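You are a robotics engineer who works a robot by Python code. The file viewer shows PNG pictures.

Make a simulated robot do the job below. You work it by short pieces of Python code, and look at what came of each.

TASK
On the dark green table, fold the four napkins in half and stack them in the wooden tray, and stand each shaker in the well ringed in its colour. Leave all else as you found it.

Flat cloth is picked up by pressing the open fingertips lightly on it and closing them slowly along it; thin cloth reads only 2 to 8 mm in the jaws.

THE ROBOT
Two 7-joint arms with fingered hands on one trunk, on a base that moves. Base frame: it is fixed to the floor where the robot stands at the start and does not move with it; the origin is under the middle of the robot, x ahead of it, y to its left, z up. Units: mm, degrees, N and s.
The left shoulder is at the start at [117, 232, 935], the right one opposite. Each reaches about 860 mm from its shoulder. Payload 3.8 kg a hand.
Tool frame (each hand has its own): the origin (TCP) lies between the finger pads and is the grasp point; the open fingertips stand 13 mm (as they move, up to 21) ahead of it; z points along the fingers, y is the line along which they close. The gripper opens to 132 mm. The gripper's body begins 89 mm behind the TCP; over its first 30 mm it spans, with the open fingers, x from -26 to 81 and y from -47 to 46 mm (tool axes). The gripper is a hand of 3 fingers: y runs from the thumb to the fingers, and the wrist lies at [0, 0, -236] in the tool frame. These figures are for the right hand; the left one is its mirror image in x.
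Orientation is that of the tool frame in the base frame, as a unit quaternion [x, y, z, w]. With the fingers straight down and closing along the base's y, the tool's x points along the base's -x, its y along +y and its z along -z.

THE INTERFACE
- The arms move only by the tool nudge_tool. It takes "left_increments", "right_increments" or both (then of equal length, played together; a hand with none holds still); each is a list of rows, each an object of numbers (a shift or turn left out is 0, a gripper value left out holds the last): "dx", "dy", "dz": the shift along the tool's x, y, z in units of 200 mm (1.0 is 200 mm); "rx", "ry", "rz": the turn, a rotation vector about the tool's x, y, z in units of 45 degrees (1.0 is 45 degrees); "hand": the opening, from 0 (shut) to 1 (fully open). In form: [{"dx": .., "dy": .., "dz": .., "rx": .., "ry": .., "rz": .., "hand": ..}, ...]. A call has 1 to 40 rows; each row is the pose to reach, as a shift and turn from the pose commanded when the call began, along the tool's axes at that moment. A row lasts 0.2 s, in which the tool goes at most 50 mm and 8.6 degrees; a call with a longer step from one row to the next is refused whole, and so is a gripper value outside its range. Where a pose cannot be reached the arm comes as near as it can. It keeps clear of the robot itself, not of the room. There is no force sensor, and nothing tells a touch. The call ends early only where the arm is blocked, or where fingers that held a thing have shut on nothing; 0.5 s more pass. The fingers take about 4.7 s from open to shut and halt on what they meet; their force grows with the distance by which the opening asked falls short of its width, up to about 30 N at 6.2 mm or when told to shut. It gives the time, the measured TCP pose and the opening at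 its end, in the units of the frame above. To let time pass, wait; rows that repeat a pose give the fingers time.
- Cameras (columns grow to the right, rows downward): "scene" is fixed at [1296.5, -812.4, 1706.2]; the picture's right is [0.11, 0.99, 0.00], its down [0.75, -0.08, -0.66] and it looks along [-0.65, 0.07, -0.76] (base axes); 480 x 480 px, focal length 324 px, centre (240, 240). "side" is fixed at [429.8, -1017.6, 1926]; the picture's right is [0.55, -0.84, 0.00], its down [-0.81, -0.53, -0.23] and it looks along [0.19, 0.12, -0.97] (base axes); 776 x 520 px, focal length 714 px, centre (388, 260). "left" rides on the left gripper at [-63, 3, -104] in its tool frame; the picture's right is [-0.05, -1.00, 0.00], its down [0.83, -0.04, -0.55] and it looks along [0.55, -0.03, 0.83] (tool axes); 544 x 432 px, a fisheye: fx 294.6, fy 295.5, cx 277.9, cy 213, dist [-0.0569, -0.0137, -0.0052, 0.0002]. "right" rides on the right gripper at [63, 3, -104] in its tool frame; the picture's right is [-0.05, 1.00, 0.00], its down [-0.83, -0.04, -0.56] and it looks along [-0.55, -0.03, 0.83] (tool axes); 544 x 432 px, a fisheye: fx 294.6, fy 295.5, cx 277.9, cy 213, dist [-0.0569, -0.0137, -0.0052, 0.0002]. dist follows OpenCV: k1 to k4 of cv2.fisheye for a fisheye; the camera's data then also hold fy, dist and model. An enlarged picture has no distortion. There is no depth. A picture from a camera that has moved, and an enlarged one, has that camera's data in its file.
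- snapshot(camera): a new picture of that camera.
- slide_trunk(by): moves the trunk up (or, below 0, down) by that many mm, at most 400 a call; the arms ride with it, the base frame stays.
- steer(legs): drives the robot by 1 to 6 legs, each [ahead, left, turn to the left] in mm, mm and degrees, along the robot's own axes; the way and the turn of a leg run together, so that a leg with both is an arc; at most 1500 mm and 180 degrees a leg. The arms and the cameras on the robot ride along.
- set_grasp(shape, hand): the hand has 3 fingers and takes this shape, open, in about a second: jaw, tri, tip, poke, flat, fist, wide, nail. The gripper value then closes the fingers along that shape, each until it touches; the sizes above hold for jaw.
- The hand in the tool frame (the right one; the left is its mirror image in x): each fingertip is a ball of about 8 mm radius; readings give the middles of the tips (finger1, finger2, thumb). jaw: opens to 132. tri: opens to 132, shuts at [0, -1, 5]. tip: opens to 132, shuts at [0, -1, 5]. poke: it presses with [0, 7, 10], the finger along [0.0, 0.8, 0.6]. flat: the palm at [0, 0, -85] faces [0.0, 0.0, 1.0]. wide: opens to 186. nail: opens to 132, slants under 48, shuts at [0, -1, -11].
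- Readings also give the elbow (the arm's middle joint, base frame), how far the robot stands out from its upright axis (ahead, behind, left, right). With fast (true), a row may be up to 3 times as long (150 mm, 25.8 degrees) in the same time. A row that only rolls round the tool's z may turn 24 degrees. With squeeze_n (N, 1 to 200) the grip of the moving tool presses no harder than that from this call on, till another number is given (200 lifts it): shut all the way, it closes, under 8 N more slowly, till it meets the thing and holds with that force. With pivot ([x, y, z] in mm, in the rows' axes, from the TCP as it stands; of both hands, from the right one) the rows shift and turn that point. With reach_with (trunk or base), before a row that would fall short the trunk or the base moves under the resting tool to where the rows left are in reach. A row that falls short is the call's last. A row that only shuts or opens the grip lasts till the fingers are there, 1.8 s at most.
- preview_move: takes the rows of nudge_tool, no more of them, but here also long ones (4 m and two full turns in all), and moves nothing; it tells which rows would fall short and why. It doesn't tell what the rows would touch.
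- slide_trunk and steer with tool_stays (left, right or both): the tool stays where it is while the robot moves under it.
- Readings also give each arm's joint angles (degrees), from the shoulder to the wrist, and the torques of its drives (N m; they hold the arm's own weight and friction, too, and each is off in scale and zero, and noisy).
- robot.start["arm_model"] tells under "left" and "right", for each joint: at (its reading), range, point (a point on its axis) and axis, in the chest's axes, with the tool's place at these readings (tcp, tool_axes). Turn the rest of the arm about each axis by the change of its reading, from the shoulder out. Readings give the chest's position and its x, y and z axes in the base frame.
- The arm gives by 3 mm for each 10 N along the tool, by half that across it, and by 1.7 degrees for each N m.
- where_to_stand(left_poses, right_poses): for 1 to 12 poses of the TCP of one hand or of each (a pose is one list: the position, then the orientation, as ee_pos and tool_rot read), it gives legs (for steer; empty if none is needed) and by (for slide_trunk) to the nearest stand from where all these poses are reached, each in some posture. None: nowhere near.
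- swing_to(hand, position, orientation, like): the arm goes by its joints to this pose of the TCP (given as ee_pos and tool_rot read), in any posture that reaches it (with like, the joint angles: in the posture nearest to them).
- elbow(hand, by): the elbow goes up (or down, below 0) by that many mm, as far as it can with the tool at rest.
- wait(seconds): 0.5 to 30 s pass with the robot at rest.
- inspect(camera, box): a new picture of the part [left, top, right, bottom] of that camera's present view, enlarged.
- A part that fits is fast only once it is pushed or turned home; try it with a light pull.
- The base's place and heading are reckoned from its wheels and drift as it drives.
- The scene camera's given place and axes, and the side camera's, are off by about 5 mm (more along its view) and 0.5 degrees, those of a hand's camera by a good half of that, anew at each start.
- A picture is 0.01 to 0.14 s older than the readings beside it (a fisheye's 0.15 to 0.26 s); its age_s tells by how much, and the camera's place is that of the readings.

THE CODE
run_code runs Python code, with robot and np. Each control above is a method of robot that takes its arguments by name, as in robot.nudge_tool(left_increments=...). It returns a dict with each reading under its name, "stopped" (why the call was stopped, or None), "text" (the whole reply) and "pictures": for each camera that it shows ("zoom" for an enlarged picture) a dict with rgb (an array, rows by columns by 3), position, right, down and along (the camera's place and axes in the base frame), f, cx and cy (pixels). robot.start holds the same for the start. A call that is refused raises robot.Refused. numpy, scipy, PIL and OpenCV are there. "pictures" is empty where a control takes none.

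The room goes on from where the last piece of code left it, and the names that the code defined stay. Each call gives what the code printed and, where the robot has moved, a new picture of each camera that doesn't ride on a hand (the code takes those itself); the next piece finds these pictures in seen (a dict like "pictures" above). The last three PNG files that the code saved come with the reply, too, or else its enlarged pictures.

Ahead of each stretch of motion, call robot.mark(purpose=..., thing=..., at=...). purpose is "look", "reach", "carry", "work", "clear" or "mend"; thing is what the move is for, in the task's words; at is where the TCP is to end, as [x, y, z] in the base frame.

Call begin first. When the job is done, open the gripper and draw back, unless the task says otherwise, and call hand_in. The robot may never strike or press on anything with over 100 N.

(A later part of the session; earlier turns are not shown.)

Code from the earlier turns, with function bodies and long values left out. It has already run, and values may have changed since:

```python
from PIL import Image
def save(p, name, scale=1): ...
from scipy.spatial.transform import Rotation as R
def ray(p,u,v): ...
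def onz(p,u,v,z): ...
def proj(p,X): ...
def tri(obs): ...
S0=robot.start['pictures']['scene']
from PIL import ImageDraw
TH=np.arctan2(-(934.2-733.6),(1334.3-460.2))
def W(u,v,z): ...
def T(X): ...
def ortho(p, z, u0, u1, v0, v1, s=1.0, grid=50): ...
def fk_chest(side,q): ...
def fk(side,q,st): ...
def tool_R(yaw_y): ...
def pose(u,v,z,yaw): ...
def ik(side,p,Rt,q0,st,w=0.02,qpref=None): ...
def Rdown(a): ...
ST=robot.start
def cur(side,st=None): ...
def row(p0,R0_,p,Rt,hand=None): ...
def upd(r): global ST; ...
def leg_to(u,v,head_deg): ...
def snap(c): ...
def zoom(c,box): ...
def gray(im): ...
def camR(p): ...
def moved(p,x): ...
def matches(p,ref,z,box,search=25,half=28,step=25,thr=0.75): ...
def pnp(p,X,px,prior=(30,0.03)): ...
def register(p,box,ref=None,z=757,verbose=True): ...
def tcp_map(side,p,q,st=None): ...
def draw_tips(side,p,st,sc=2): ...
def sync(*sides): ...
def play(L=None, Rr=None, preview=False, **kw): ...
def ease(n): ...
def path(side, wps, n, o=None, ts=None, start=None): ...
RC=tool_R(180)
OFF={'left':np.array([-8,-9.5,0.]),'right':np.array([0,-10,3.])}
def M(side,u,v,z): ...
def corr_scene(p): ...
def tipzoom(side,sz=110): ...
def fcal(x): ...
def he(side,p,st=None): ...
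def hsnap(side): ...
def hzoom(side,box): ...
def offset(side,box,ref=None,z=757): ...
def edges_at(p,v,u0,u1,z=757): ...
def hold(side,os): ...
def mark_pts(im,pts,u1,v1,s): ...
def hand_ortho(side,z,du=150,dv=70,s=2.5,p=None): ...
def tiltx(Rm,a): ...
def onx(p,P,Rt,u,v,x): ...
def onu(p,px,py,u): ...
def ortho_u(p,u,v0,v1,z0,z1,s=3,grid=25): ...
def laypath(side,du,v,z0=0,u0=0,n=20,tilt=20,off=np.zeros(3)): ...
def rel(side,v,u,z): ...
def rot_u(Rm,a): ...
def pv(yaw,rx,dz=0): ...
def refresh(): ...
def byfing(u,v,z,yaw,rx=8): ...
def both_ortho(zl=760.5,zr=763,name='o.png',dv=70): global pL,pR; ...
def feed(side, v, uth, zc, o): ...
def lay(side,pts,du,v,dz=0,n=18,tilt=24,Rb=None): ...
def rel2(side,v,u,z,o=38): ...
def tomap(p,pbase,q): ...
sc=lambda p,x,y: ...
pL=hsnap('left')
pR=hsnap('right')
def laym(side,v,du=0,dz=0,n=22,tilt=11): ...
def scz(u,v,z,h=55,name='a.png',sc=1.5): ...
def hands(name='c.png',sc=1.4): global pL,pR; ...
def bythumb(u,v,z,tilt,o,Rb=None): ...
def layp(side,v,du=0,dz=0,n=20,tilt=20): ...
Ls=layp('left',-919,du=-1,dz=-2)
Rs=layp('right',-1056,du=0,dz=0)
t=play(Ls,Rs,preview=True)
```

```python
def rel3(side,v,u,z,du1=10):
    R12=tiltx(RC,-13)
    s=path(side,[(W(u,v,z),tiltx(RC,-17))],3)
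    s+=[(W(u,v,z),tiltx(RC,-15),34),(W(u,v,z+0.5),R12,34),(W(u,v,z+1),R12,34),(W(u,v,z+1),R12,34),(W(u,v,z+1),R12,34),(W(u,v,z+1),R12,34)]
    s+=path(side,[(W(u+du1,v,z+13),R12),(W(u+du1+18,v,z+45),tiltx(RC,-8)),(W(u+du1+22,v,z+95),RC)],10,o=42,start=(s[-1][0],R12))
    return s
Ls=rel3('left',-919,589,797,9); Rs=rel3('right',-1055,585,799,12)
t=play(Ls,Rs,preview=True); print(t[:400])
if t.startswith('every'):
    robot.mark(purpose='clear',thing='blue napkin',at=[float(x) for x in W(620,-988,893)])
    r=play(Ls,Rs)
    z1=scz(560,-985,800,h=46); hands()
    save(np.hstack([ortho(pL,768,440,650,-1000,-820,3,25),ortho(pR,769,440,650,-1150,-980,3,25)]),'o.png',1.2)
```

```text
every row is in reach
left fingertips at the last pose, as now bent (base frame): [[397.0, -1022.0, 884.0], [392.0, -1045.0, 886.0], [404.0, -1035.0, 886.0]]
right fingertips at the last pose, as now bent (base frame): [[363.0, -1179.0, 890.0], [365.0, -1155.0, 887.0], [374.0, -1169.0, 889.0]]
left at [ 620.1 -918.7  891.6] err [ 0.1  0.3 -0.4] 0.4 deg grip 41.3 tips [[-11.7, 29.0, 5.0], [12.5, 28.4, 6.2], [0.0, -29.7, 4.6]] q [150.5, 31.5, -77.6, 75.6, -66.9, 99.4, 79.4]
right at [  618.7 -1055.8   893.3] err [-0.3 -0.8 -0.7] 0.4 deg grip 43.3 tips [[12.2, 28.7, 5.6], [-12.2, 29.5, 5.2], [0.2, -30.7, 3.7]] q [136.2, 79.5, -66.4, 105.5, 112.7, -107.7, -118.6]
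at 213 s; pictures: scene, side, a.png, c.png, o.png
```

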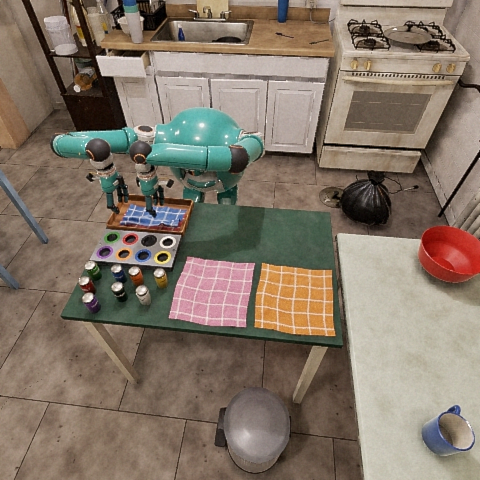

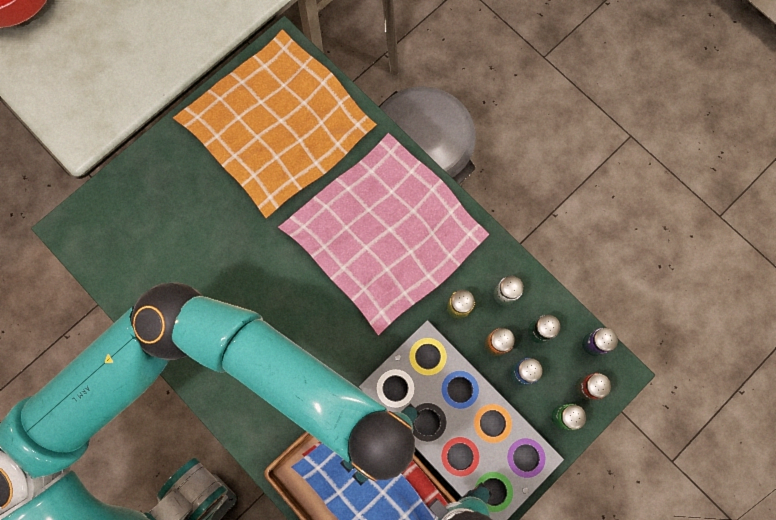

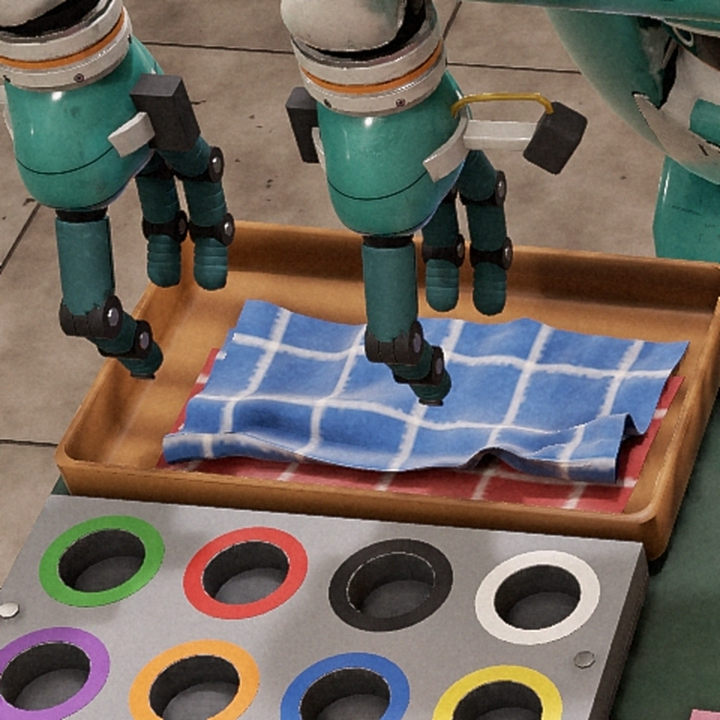

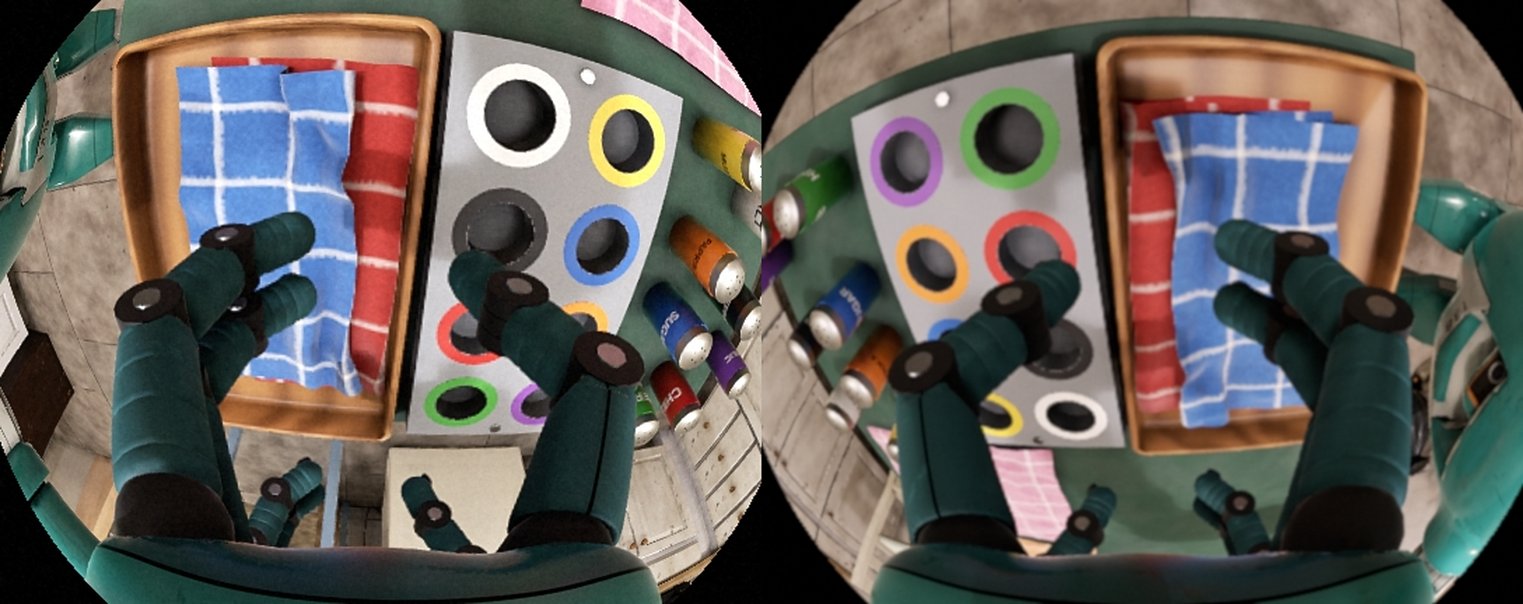

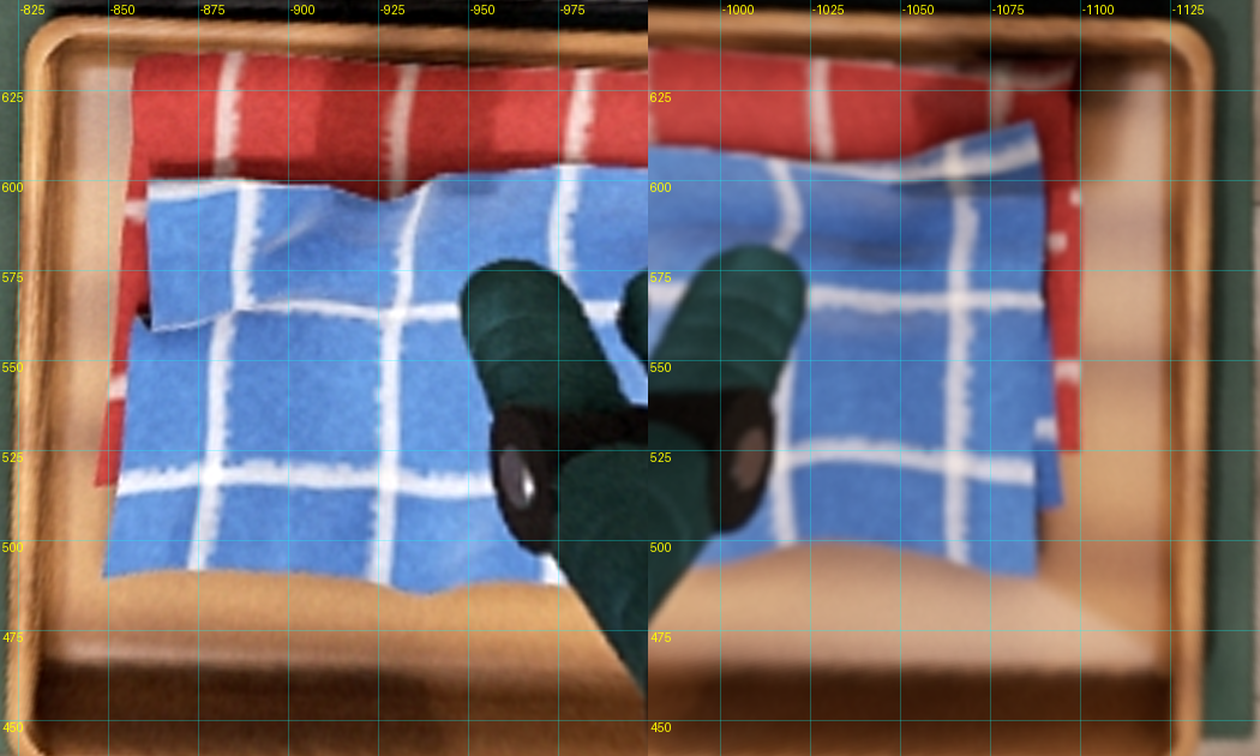

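```python
D=snap('side')
save(ortho(D,757,700,1030,-830,-220,2,25),'o.png')
for v in (-545,-556,-570,-660,-750,-763,-775,-270,-278,-290,-380,-475,-485,-495):
    e=edges_at(D,v,722,1008); print(v,np.round(e,1),np.mean(e), e[0]-e[1])
def pose(p,Rm): return [float(x) for x in p]+[float(x) for x in R.from_matrix(Rm).as_quat()]
w=robot.where_to_stand(left_poses=[pose(M('left',860,-556,768),RC),pose(M('left',860,-556,900),RC)],right_poses=[pose(M('right',860,-763,768),RC),pose(M('right',860,-763,900),RC)])
print(w['text'] if isinstance(w,dict) else w)
print(ST['text'])
```

```text
-545 [994.5 742. ] 868.25 252.5
-556 [995. 741.] 868.0 254.0
-570 [994.5 745. ] 869.75 249.5
-660 [1000.   742.5] 871.25 257.5
-750 [990.  739.5] 864.75 250.5
-763 [990. 735.] 862.5 255.0
-775 [990.5 735.5] 863.0 255.0
-270 [995.  741.5] 868.25 253.5
-278 [994.5 743. ] 868.75 251.5
-290 [994.5 744.5] 869.5 250.0
-380 [1000.5  743. ] 871.75 257.5
-475 [989.5 738.5] 864.0 251.0
-485 [989.5 737. ] 863.25 252.5
-495 [989.5 735.5] 862.5 254.0
legs: [[225.0, 75.0, 0.0]]
by: 200.0
time: 213.1
left_ee_pos: [398.9, -1034.1, 891.6]
left_tool_rot: [-0.622, 0.783, 0.003, -0.001]
left_grip_width: 41.3
left_shape: jaw
left_fingertips: [[-11.7, 29.0, 5.0], [12.5, 28.4, 6.2], [0.0, -29.7, 4.6]]
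left_joint angles: [150.5, 31.5, -77.6, 75.6, -66.9, 99.4, 79.4]
left_joint torques: [16.72, 5.4, 6.13, -1.22, 0.04, 0.31, 0.38]
left_elbow: [385.0, -742.1, 1068.9]
right_ee_pos: [366.9, -1167.4, 893.3]
right_tool_rot: [-0.621, 0.784, 0.002, 0.001]
right_grip_width: 43.3
right_shape: jaw
right_fingertips: [[12.2, 28.7, 5.6], [-12.2, 29.5, 5.2], [0.2, -30.7, 3.7]]
right_joint angles: [136.2, 79.5, -66.4, 105.5, 112.7, -107.7, -118.6]
right_joint torques: [13.15, 1.77, 6.06, -2.51, 0.08, -0.05, 0.0]
right_elbow: [159.9, -1359.1, 1027.9]
left joints allow a turn about the tool's z of: [250.0, -100.0]
right joints allow a turn about the tool's z of: [300.0, -50.0]
trunk travel left (down, up): [-218.0, 263.0]
robot x, y, heading: [-56.6, -841.3, -13.5]
stands out: [560.0, 300.0, 290.0, 520.0]
chest position: [9.7, -856.6, 923.7]
chest axes: [[0.7751, -0.1841, -0.6044], [0.231, 0.9729, 0.0], [0.5881, -0.1396, 0.7967]]
at 213 s; pictures: scene, side, o.png
```

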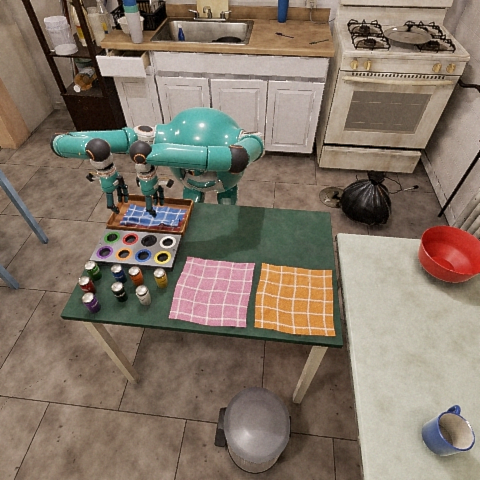

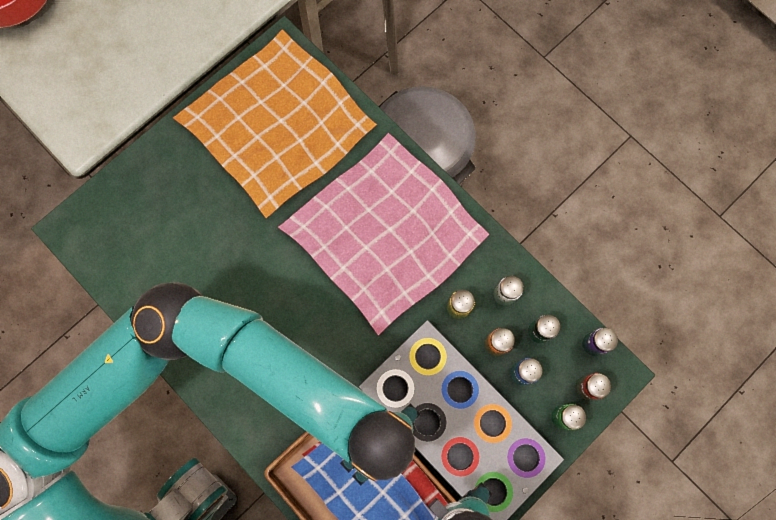

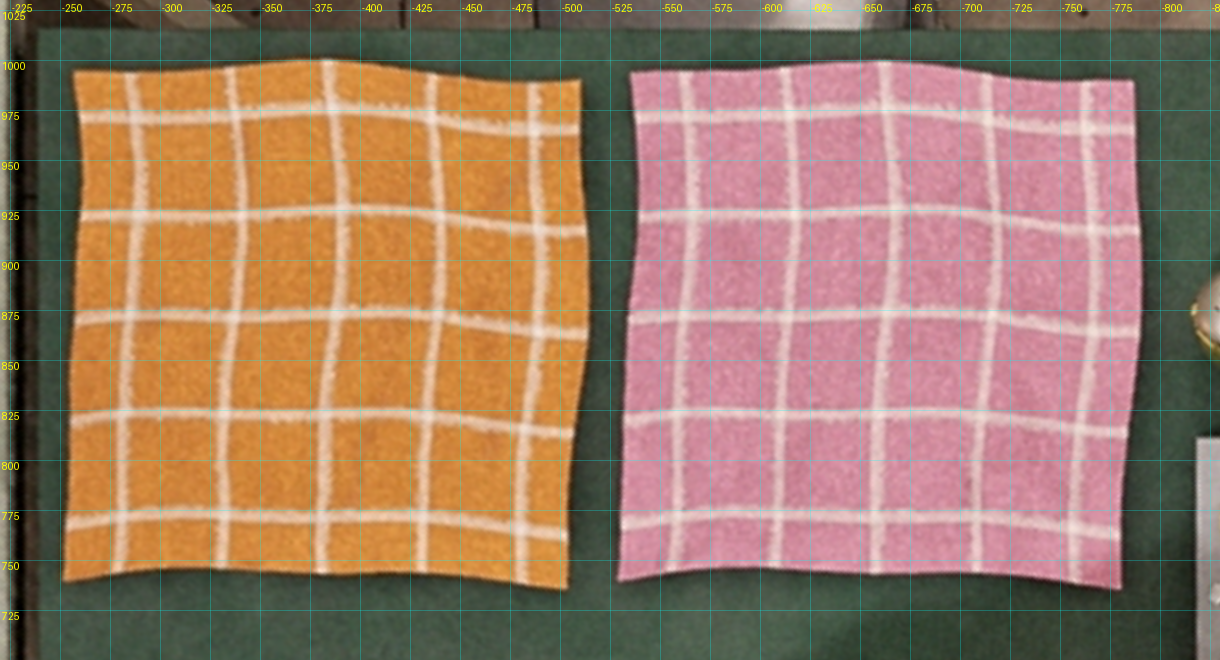

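```python
B=T(list(ST['robot x, y, heading'][:2])+[0]); print(B)
def virt(side,u,v,z,stand): 
    t=np.array([u,v,z])+OFF[side]; return W(t[0]-stand[0]+B[0],t[1]-stand[1]+B[1],t[2])
for stand in [(205,-680),(205,-720),(205,-760),(190,-700)]:
    L=path('left',[(virt('left',862,-553,800,stand),RC)],16)+[(virt('left',862,-553,767,stand),RC,None),(virt('left',860,-553,810,stand),RC,None),(virt('left',856,-553,855,stand),RC,None),(virt('left',845,-553,900,stand),RC,None)]
    Rr=path('right',[(virt('right',857,-766,800,stand),RC)],16)+[(virt('right',857,-766,767,stand),RC,None),(virt('right',855,-766,810,stand),RC,None),(virt('right',851,-766,855,stand),RC,None),(virt('right',840,-766,900,stand),RC,None)]
    print(stand,play(L,Rr,preview=True)[:500])
```

```text
[ 133.  -832.6    0. ]
(205, -680) every row is in reach
left fingertips at the last pose, as now bent (base frame): [[562.0, -855.0, 899.0], [556.0, -878.0, 898.0], [617.0, -880.0, 900.0]]
right fingertips at the last pose, as now bent (base frame): [[508.0, -1083.0, 902.0], [514.0, -1059.0, 902.0], [569.0, -1085.0, 903.0]]
(205, -720) every row is in reach
left fingertips at the last pose, as now bent (base frame): [[571.0, -816.0, 899.0], [565.0, -839.0, 898.0], [625.0, -841.0, 900.0]]
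right fingertips at the last pose, as now bent (base frame): [[517.0, -1044.0, 902.0], [523.0, -1021.0, 902.0], [578.0, -1046.0, 903.0]]
(205, -760) every row is in reach
left fingertips at the last pose, as now bent (base frame): [[580.0, -777.0, 899.0], [574.0, -801.0, 898.0], [634.0, -802.0, 900.0]]
right fingertips at the last pose, as now bent (base frame): [[526.0, -1005.0, 902.0], [532.0, -982.0, 902.0], [587.0, -1007.0, 903.0]]
(190, -700) every row is in reach
left fingertips at the last pose, as now bent (base frame): [[581.0, -839.0, 899.0], [575.0, -862.0, 898.0], [636.0, -864.0, 900.0]]
right fingertips at the last pose, as now bent (base frame): [[528.0, -1067.0, 902.0], [533.0, -1043.0, 902.0], [588.0, -1068.0, 903.0]]
at 213 s; pictures: scene, side
```

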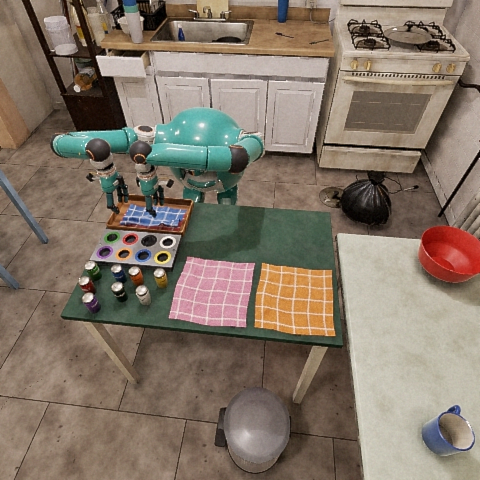

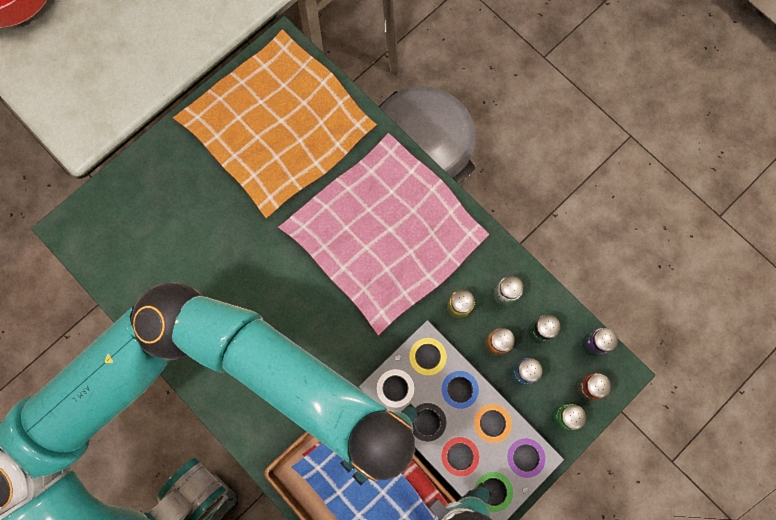

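```python
robot.mark(purpose='reach',thing='pink napkin',at=[float(x) for x in M('left',862,-660,770)])
r=upd(robot.steer(legs=[leg_to(205,-690,np.degrees(TH))])); sync()
print(T(r['left_ee_pos']),T(r['right_ee_pos']),T(list(r['robot x, y, heading'][:2])+[0]),r['robot x, y, heading'],r['time'])
RCp=tiltx(RC,0.4)
L=path('left',[(M('left',800,-620,862),RC),(M('left',862,-555,797),RCp)],14,o=88)
Rr=path('right',[(M('right',775,-810,876),RC),(M('right',835,-772,845),RC),(M('right',857,-765,797),RCp)],14,o=88)
t=play(L,Rr,preview=True); print(t[:300])
if t.startswith('every'):
    r=play(L,Rr)
    oL,pL,qL=offset('left',(760,975,-770,-545)); oR,pR,qR=offset('right',(760,975,-775,-550))
    both_ortho(); hands()
```

```text
[ 692.3 -773.7  891.4] [ 693.5 -910.7  893.7] [ 200.7 -694.6    0. ] [40.2, -721.9, -12.6] 215.2
every row is in reach
left fingertips at the last pose, as now bent (base frame): [[682.0, -729.0, 797.0], [677.0, -752.0, 796.0], [737.0, -754.0, 798.0]]
right fingertips at the last pose, as now bent (base frame): [[629.0, -952.0, 799.0], [634.0, -928.0, 799.0], [689.0, -953.0, 800.0]]
left at [ 857.2 -569.1  801.6] err [ 0.5  0.1 -0.4] 0.2 deg grip 85.0 tips [[-12.4, 51.7, 5.0], [11.1, 53.0, 4.9], [0.6, -53.8, 4.1]] q [135.1, 49.0, -81.5, 63.7, -78.9, 95.5, 44.4]
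right at [ 854.5 -775.   803.3] err [-0.6 -0.  -0.5] 0.4 deg grip 85.4 tips [[11.6, 52.6, 6.0], [-12.0, 52.2, 5.2], [-0.4, -53.4, 4.5]] q [134.2, 43.6, -77.1, 60.8, 98.3, -97.9, -132.3]
n 5 med err 0.81 shift [  5.2  33.8 -25.6] rot [-7.73, 0.51, 0.03]
left tcp in map [ 861.5 -549.   785.7] OFF [ -4.3 -20.1  15.9]
n 32 med err 0.94 shift [ 1.7 12.4 -8.8] rot [-0.12, 0.38, -0.06]
right tcp in map [ 855.6 -762.9  794.3] OFF [ -1.1 -12.1   9. ]
at 218 s; pictures: scene, side, o.png, c.png
```

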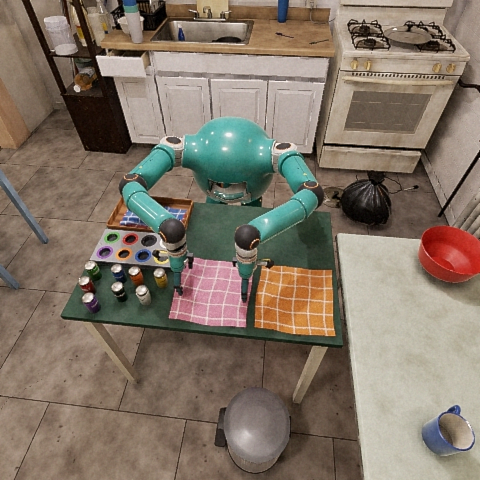

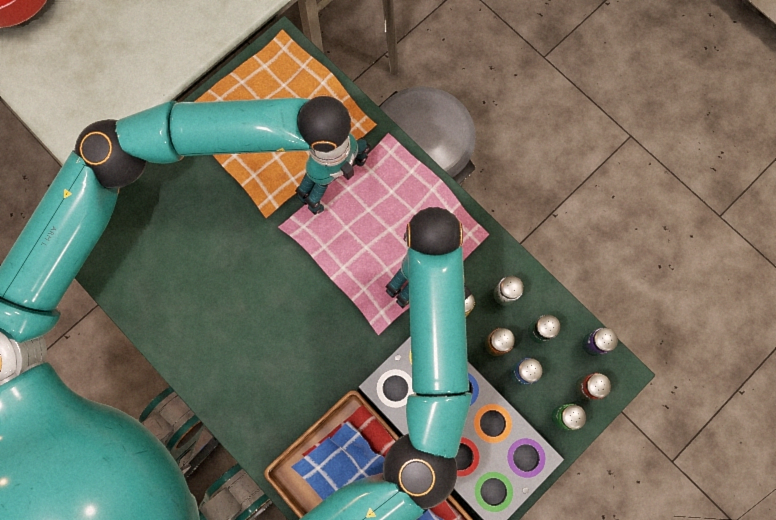

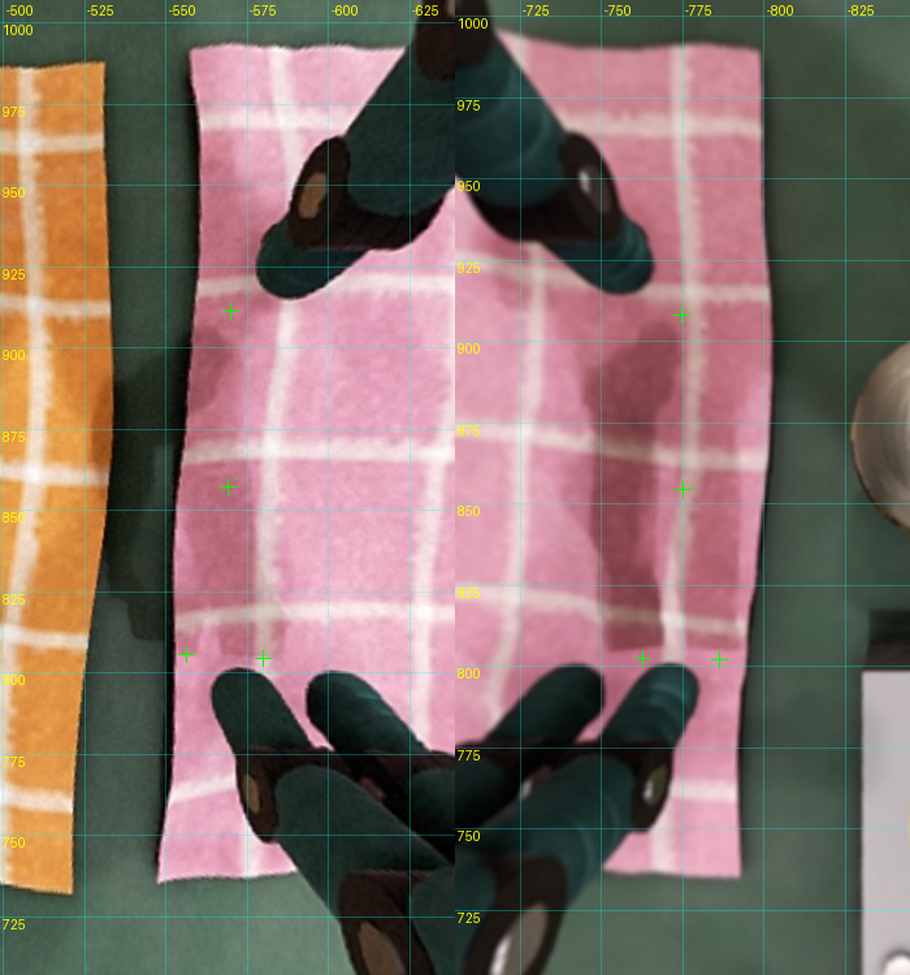

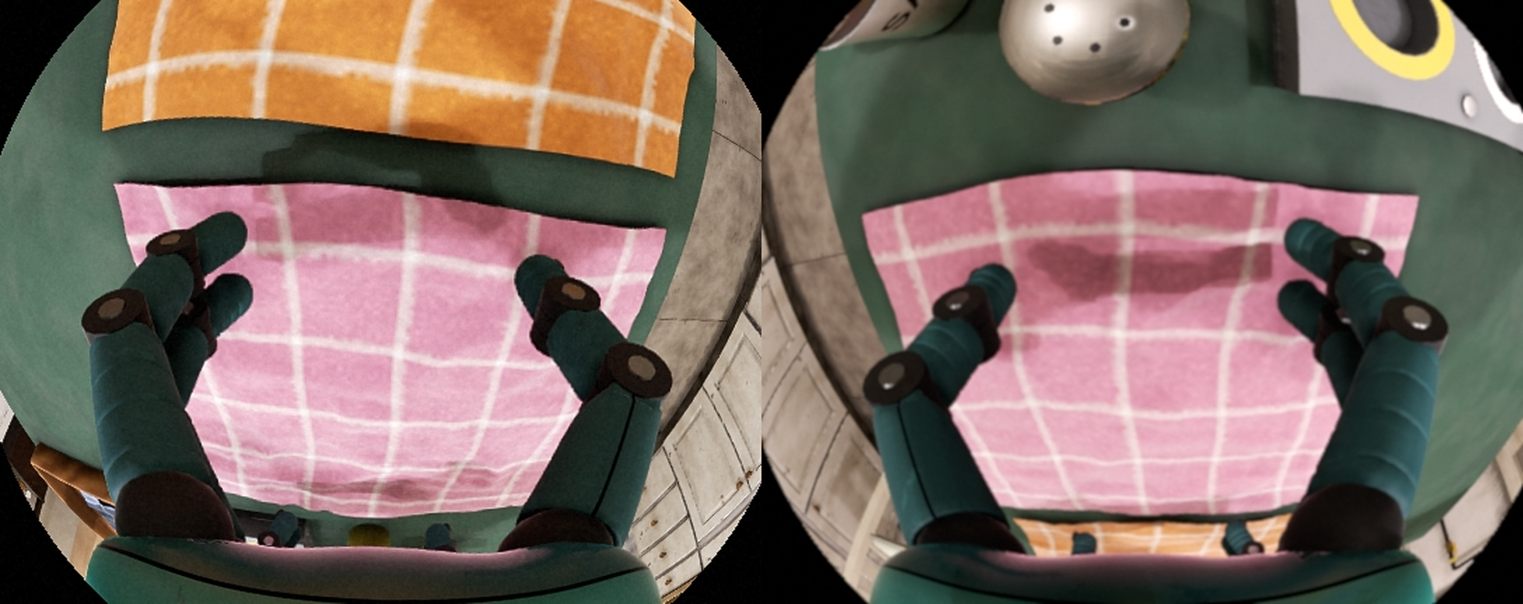

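```python
def offset2(side,box,guess,ref=None,z=757,p=None):
    p=p or hsnap(side); p0=dict(p); p0['position']=p['position']-W(*guess)
    q,X,px=register(p0,box,ref,z); P,Rm=tcp_map(side,p,q); t=T(P); o=T(ST[side+'_ee_pos'])-t
    tips=[T(P+Rm@np.array(x)) for x in ST[side+'_fingertips']]
    print(side,'tcp in map',t,'OFF',o,'tips',np.round(tips,1).tolist()); return o,p,q
for k in range(2):
    oL,pL,qL=offset2('left',(735,1000,-770,-400),(-3,-21,6)); oR,pR,qR=offset2('right',(735,1000,-790,-550),(-1,-12,8))
# from the fixed cameras
for s in ('left','right'):
    P,Rt=cur(s); o=oL if s=='left' else oR
    c=proj(S0,P-W(*o))[0]
    zs=corr_scene(zoom('scene',[c[0]-18,c[1]-18,c[0]+18,c[1]+18]))
    I=Image.fromarray(zs['rgb']); d=ImageDraw.Draw(I)
    for x in ST[s+'_fingertips']:
        X=P-W(*o)+Rt@np.array(x); a=proj(zs,X)[0]; rr=8*zs['f']/np.linalg.norm(X-zs['position'])
        d.ellipse([a[0]-rr,a[1]-rr,a[0]+rr,a[1]+rr],outline=(255,255,0))
    globals()['I'+s]=np.array(I)
save(np.hstack([Iright,Ileft]),'a.png',1.5)
```

```text
n 61 med err 0.88 shift [-0.4 -0.9  0.9] rot [0.03, -0.1, 0.72]
left tcp in map [ 860.8 -548.9  796.5] OFF [ -3.6 -20.2   5.1] tips [[809.0, -537.0, 791.0], [807.9, -560.6, 791.1], [914.6, -549.0, 792.9]]
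n 46 med err 1.0 shift [0.  1.8 1.7] rot [-0.79, 0.06, 0.01]
right tcp in map [ 855.4 -762.6  796.1] OFF [ -0.9 -12.4   7.2] tips [[802.8, -774.2, 790.2], [803.2, -750.6, 790.7], [908.8, -762.4, 791.6]]
n 61 med err 0.89 shift [-0.4 -0.8  0.9] rot [-0.01, -0.07, 0.72]
left tcp in map [ 860.8 -548.9  796.6] OFF [ -3.6 -20.2   5. ] tips [[809.0, -537.0, 791.1], [808.0, -560.5, 791.2], [914.6, -549.0, 792.9]]
n 46 med err 1.0 shift [0.  1.8 1.7] rot [-0.79, 0.06, 0.01]
right tcp in map [ 855.4 -762.6  796.1] OFF [ -0.9 -12.4   7.2] tips [[802.8, -774.2, 790.2], [803.2, -750.6, 790.7], [908.8, -762.4, 791.6]]
at 218 s; pictures: a.png
```

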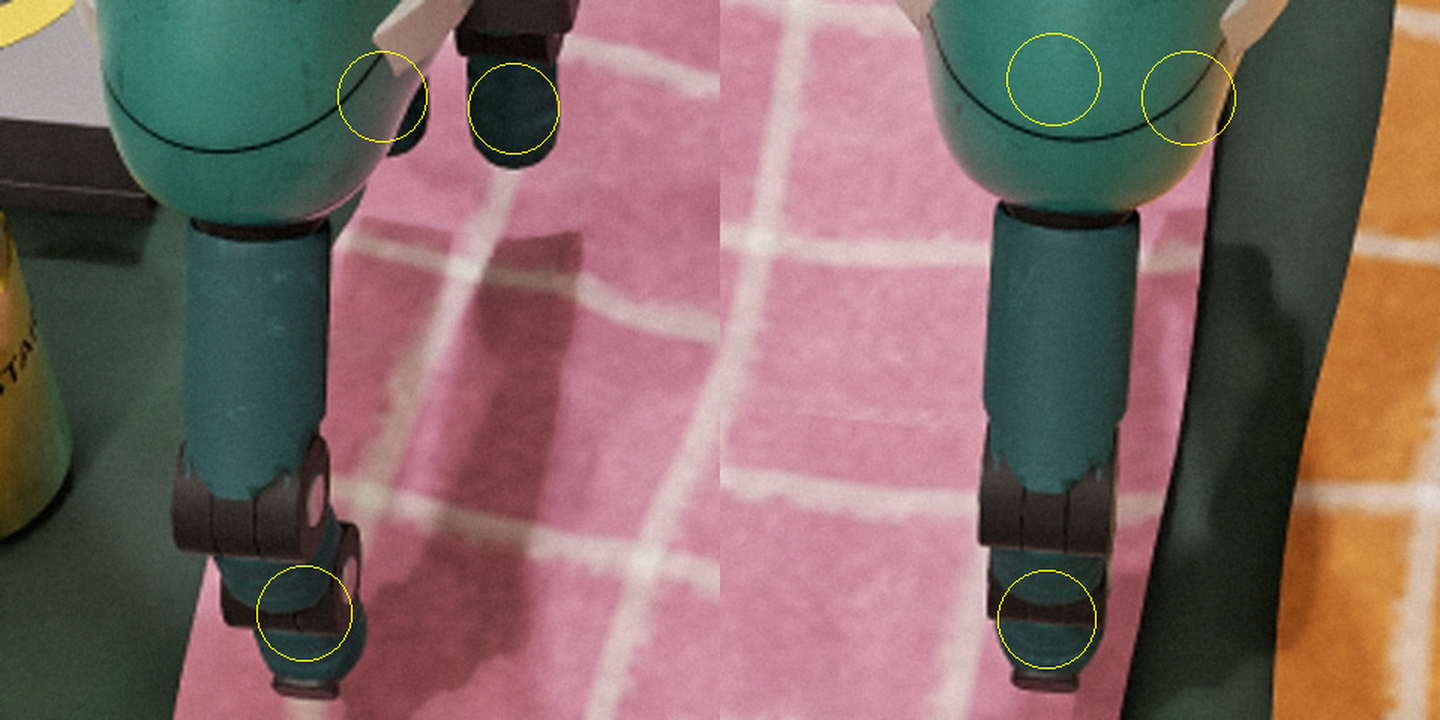

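```python
OFF['left']=oL;OFF['right']=oR
RL=tiltx(RC,-0.2); RR_=tiltx(RC,-0.05)
gl=W(858.5,-577,772.8); gr=W(856,-775,775.4)
robot.mark(purpose='work',thing='pink napkin',at=[float(x) for x in gl])
L=path('left',[(gl,RL)],6,o=88); Rr=path('right',[(gr,RR_)],6,o=88)
L+=[(gl,RL,88),(gl,RL,48)];Rr+=[(gr,RR_,88),(gr,RR_,48)]
r=play(L=L,Rr=Rr)
print(r['time'],ST['left_joint torques'],ST['right_joint torques'])
both_ortho(762,764); hands(); z1=scz(860,-660,780,h=50)
```

```text
STOPPED: stopped in row 8 (right hand): the held thing left the tool; the commanded pose is now the measured one
left at [ 859.  -577.   772.5] err [ 0.5  0.  -0.3] 0.2 deg grip 20.7 tips [[-11.9, 18.1, 3.1], [11.8, 12.5, 3.2], [0.8, -10.3, 1.3]] q [132.9, 47.5, -81.9, 63.5, -79.7, 93.3, 45.0]
right at [ 856.3 -775.3  777.3] err [ 0.3 -0.3  1.9] 0.2 deg grip 51.9 tips [[12.4, 35.7, 5.0], [-12.0, 35.1, 6.1], [-0.9, -35.6, 3.9]] q [132.7, 43.9, -79.0, 62.0, 98.4, -94.9, -132.0]
time: 222.3
left_ee_pos: [708.2, -754.5, 772.5]
left_tool_rot: [-0.623, 0.783, 0.0, -0.001]
left_grip_width: 20.7
left_shape: jaw
left_fingertips: [[-11.9, 18.1, 3.1], [11.8, 12.5, 3.2], [0.8, -10.3, 1.3]]
left_joint angles: [132.9, 47.5, -81.9, 63.5, -79.7, 93.3, 45.0]
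left_joint torques: [18.56, 5.45, 5.98, 0.15, -0.02, 0.2, 0.41]
left_elbow: [527.1, -517.9, 985.9]
right_ee_pos: [661.2, -947.2, 777.3]
right_tool_rot: [-0.622, 0.783, 0.0, 0.001]
right_grip_width: 51.9
right_shape: jaw
right_fingertips: [[12.4, 35.7, 5.0], [-12.0, 35.1, 6.1], [-0.9, -35.6, 3.9]]
right_joint angles: [132.7, 43.9, -79.0, 62.0, 98.4, -94.9, -132.0]
right_joint torques: [18.74, 2.7, 5.09, -1.18, 0.22, -0.15, 0.01]
right_elbow: [402.1, -1094.0, 982.9]
left joints allow a turn about the tool's z of: [210.0, -130.0]
right joints allow a turn about the tool's z of: [310.0, -40.0]
trunk travel left (down, up): [-217.0, 265.0]
robot x, y, heading: [40.3, -721.6, -12.6]
stands out: [720.0, 300.0, 380.0, 350.0]
chest position: [110.7, -735.8, 923.2]
chest axes: [[0.7769, -0.1754, -0.6047], [0.2203, 0.9754, 0.0], [0.5898, -0.1332, 0.7965]]
stopped in row 8 (right hand): the held thing left the tool; the commanded pose is now the measured one
222.3 [18.56, 5.45, 5.98, 0.15, -0.02, 0.2, 0.41] [18.74, 2.7, 5.09, -1.18, 0.22, -0.15, 0.01]
at 223 s; pictures: scene, side, o.png, c.png, a.png
```

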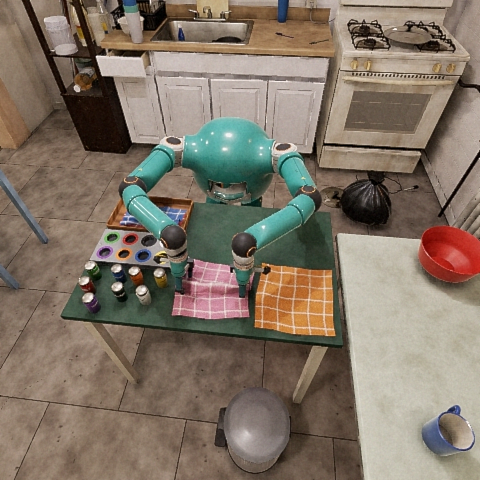

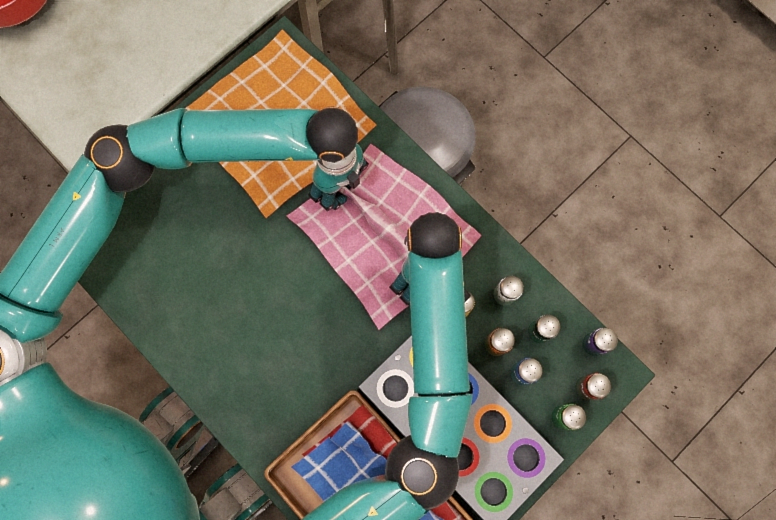

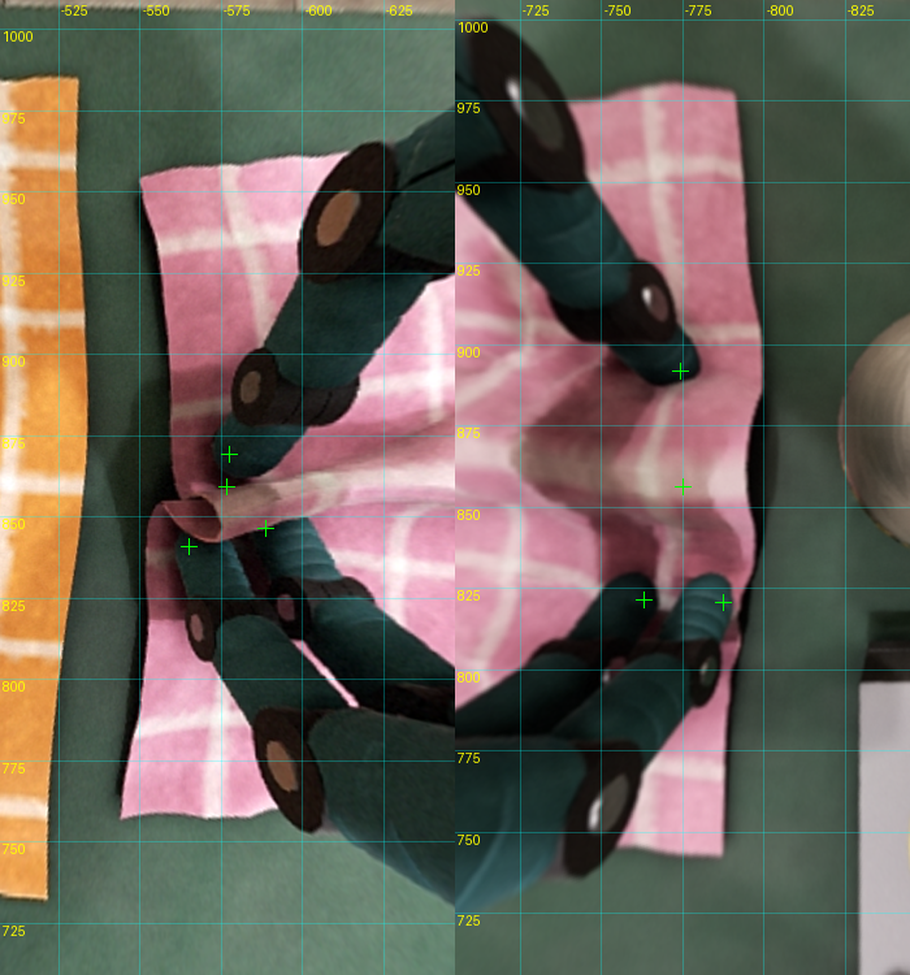

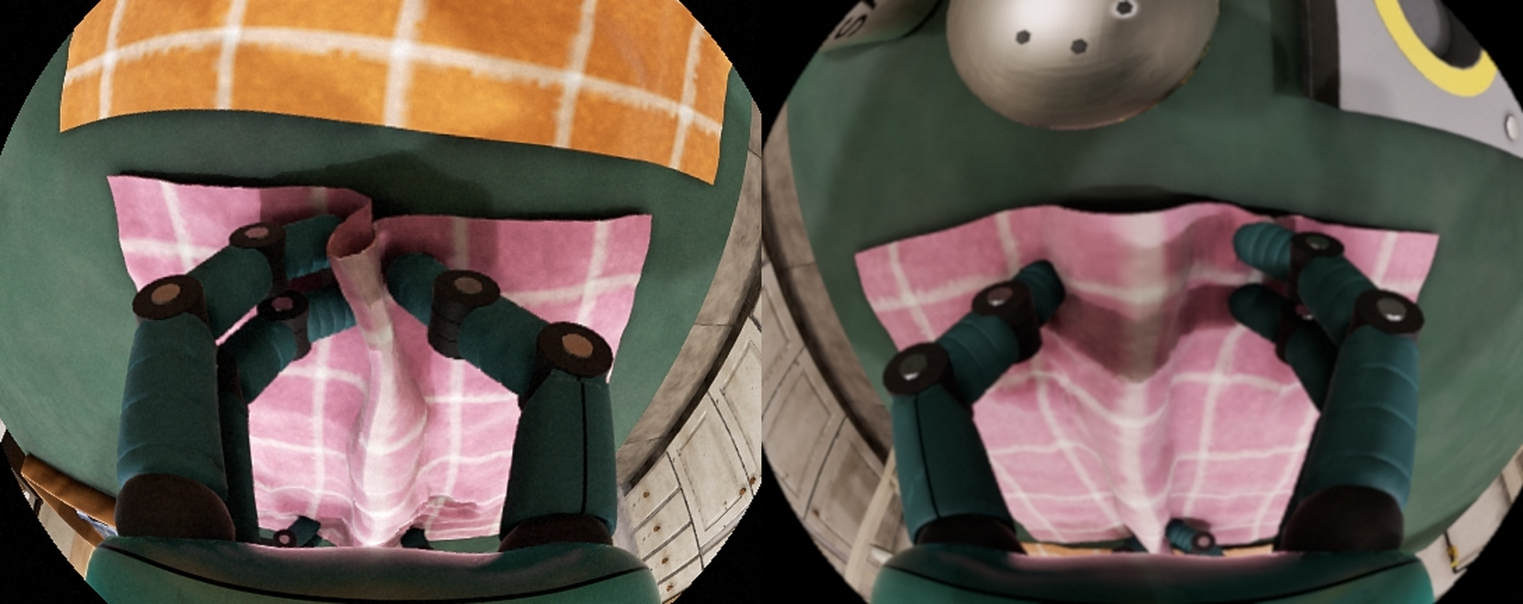

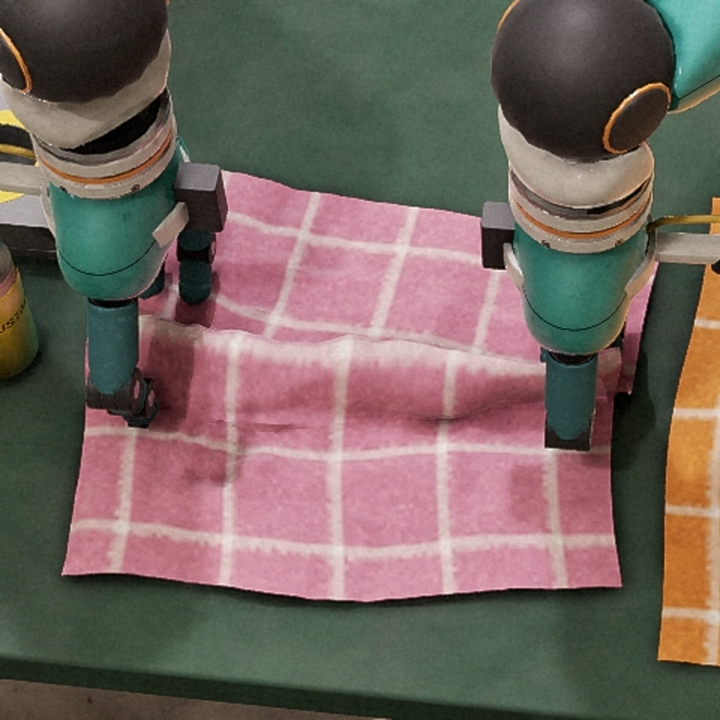

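```python
sync()
gl=W(858.5,-577,772.8); gr=W(856,-775,775.8)
L=[(gl,RL,0)]*3; Rr=[(gr,RR_,None),(gr,RR_,0),(gr,RR_,0)]
r=play(L=L,Rr=Rr)
print(r['time'])
both_ortho(762,764); hands()
```

```text
left at [ 858.2 -577.6  773.5] err [-0.3 -0.6  0.7] 0.2 deg grip 6.6 tips [[-12.0, 7.9, 1.8], [12.0, 6.9, 2.9], [-0.1, -2.5, 0.3]] q [133.0, 47.5, -81.9, 63.6, -79.6, 93.3, 45.1]
right at [ 855.4 -774.2  775.9] err [-0.6  0.8  0.1] 0.3 deg grip 5.9 tips [[12.8, 8.6, 1.1], [-12.2, 3.5, 4.0], [-0.2, -5.1, 1.7]] q [132.5, 43.9, -79.0, 62.4, 98.4, -94.7, -131.8]
225.9
at 226 s; pictures: scene, side, o.png, c.png
```

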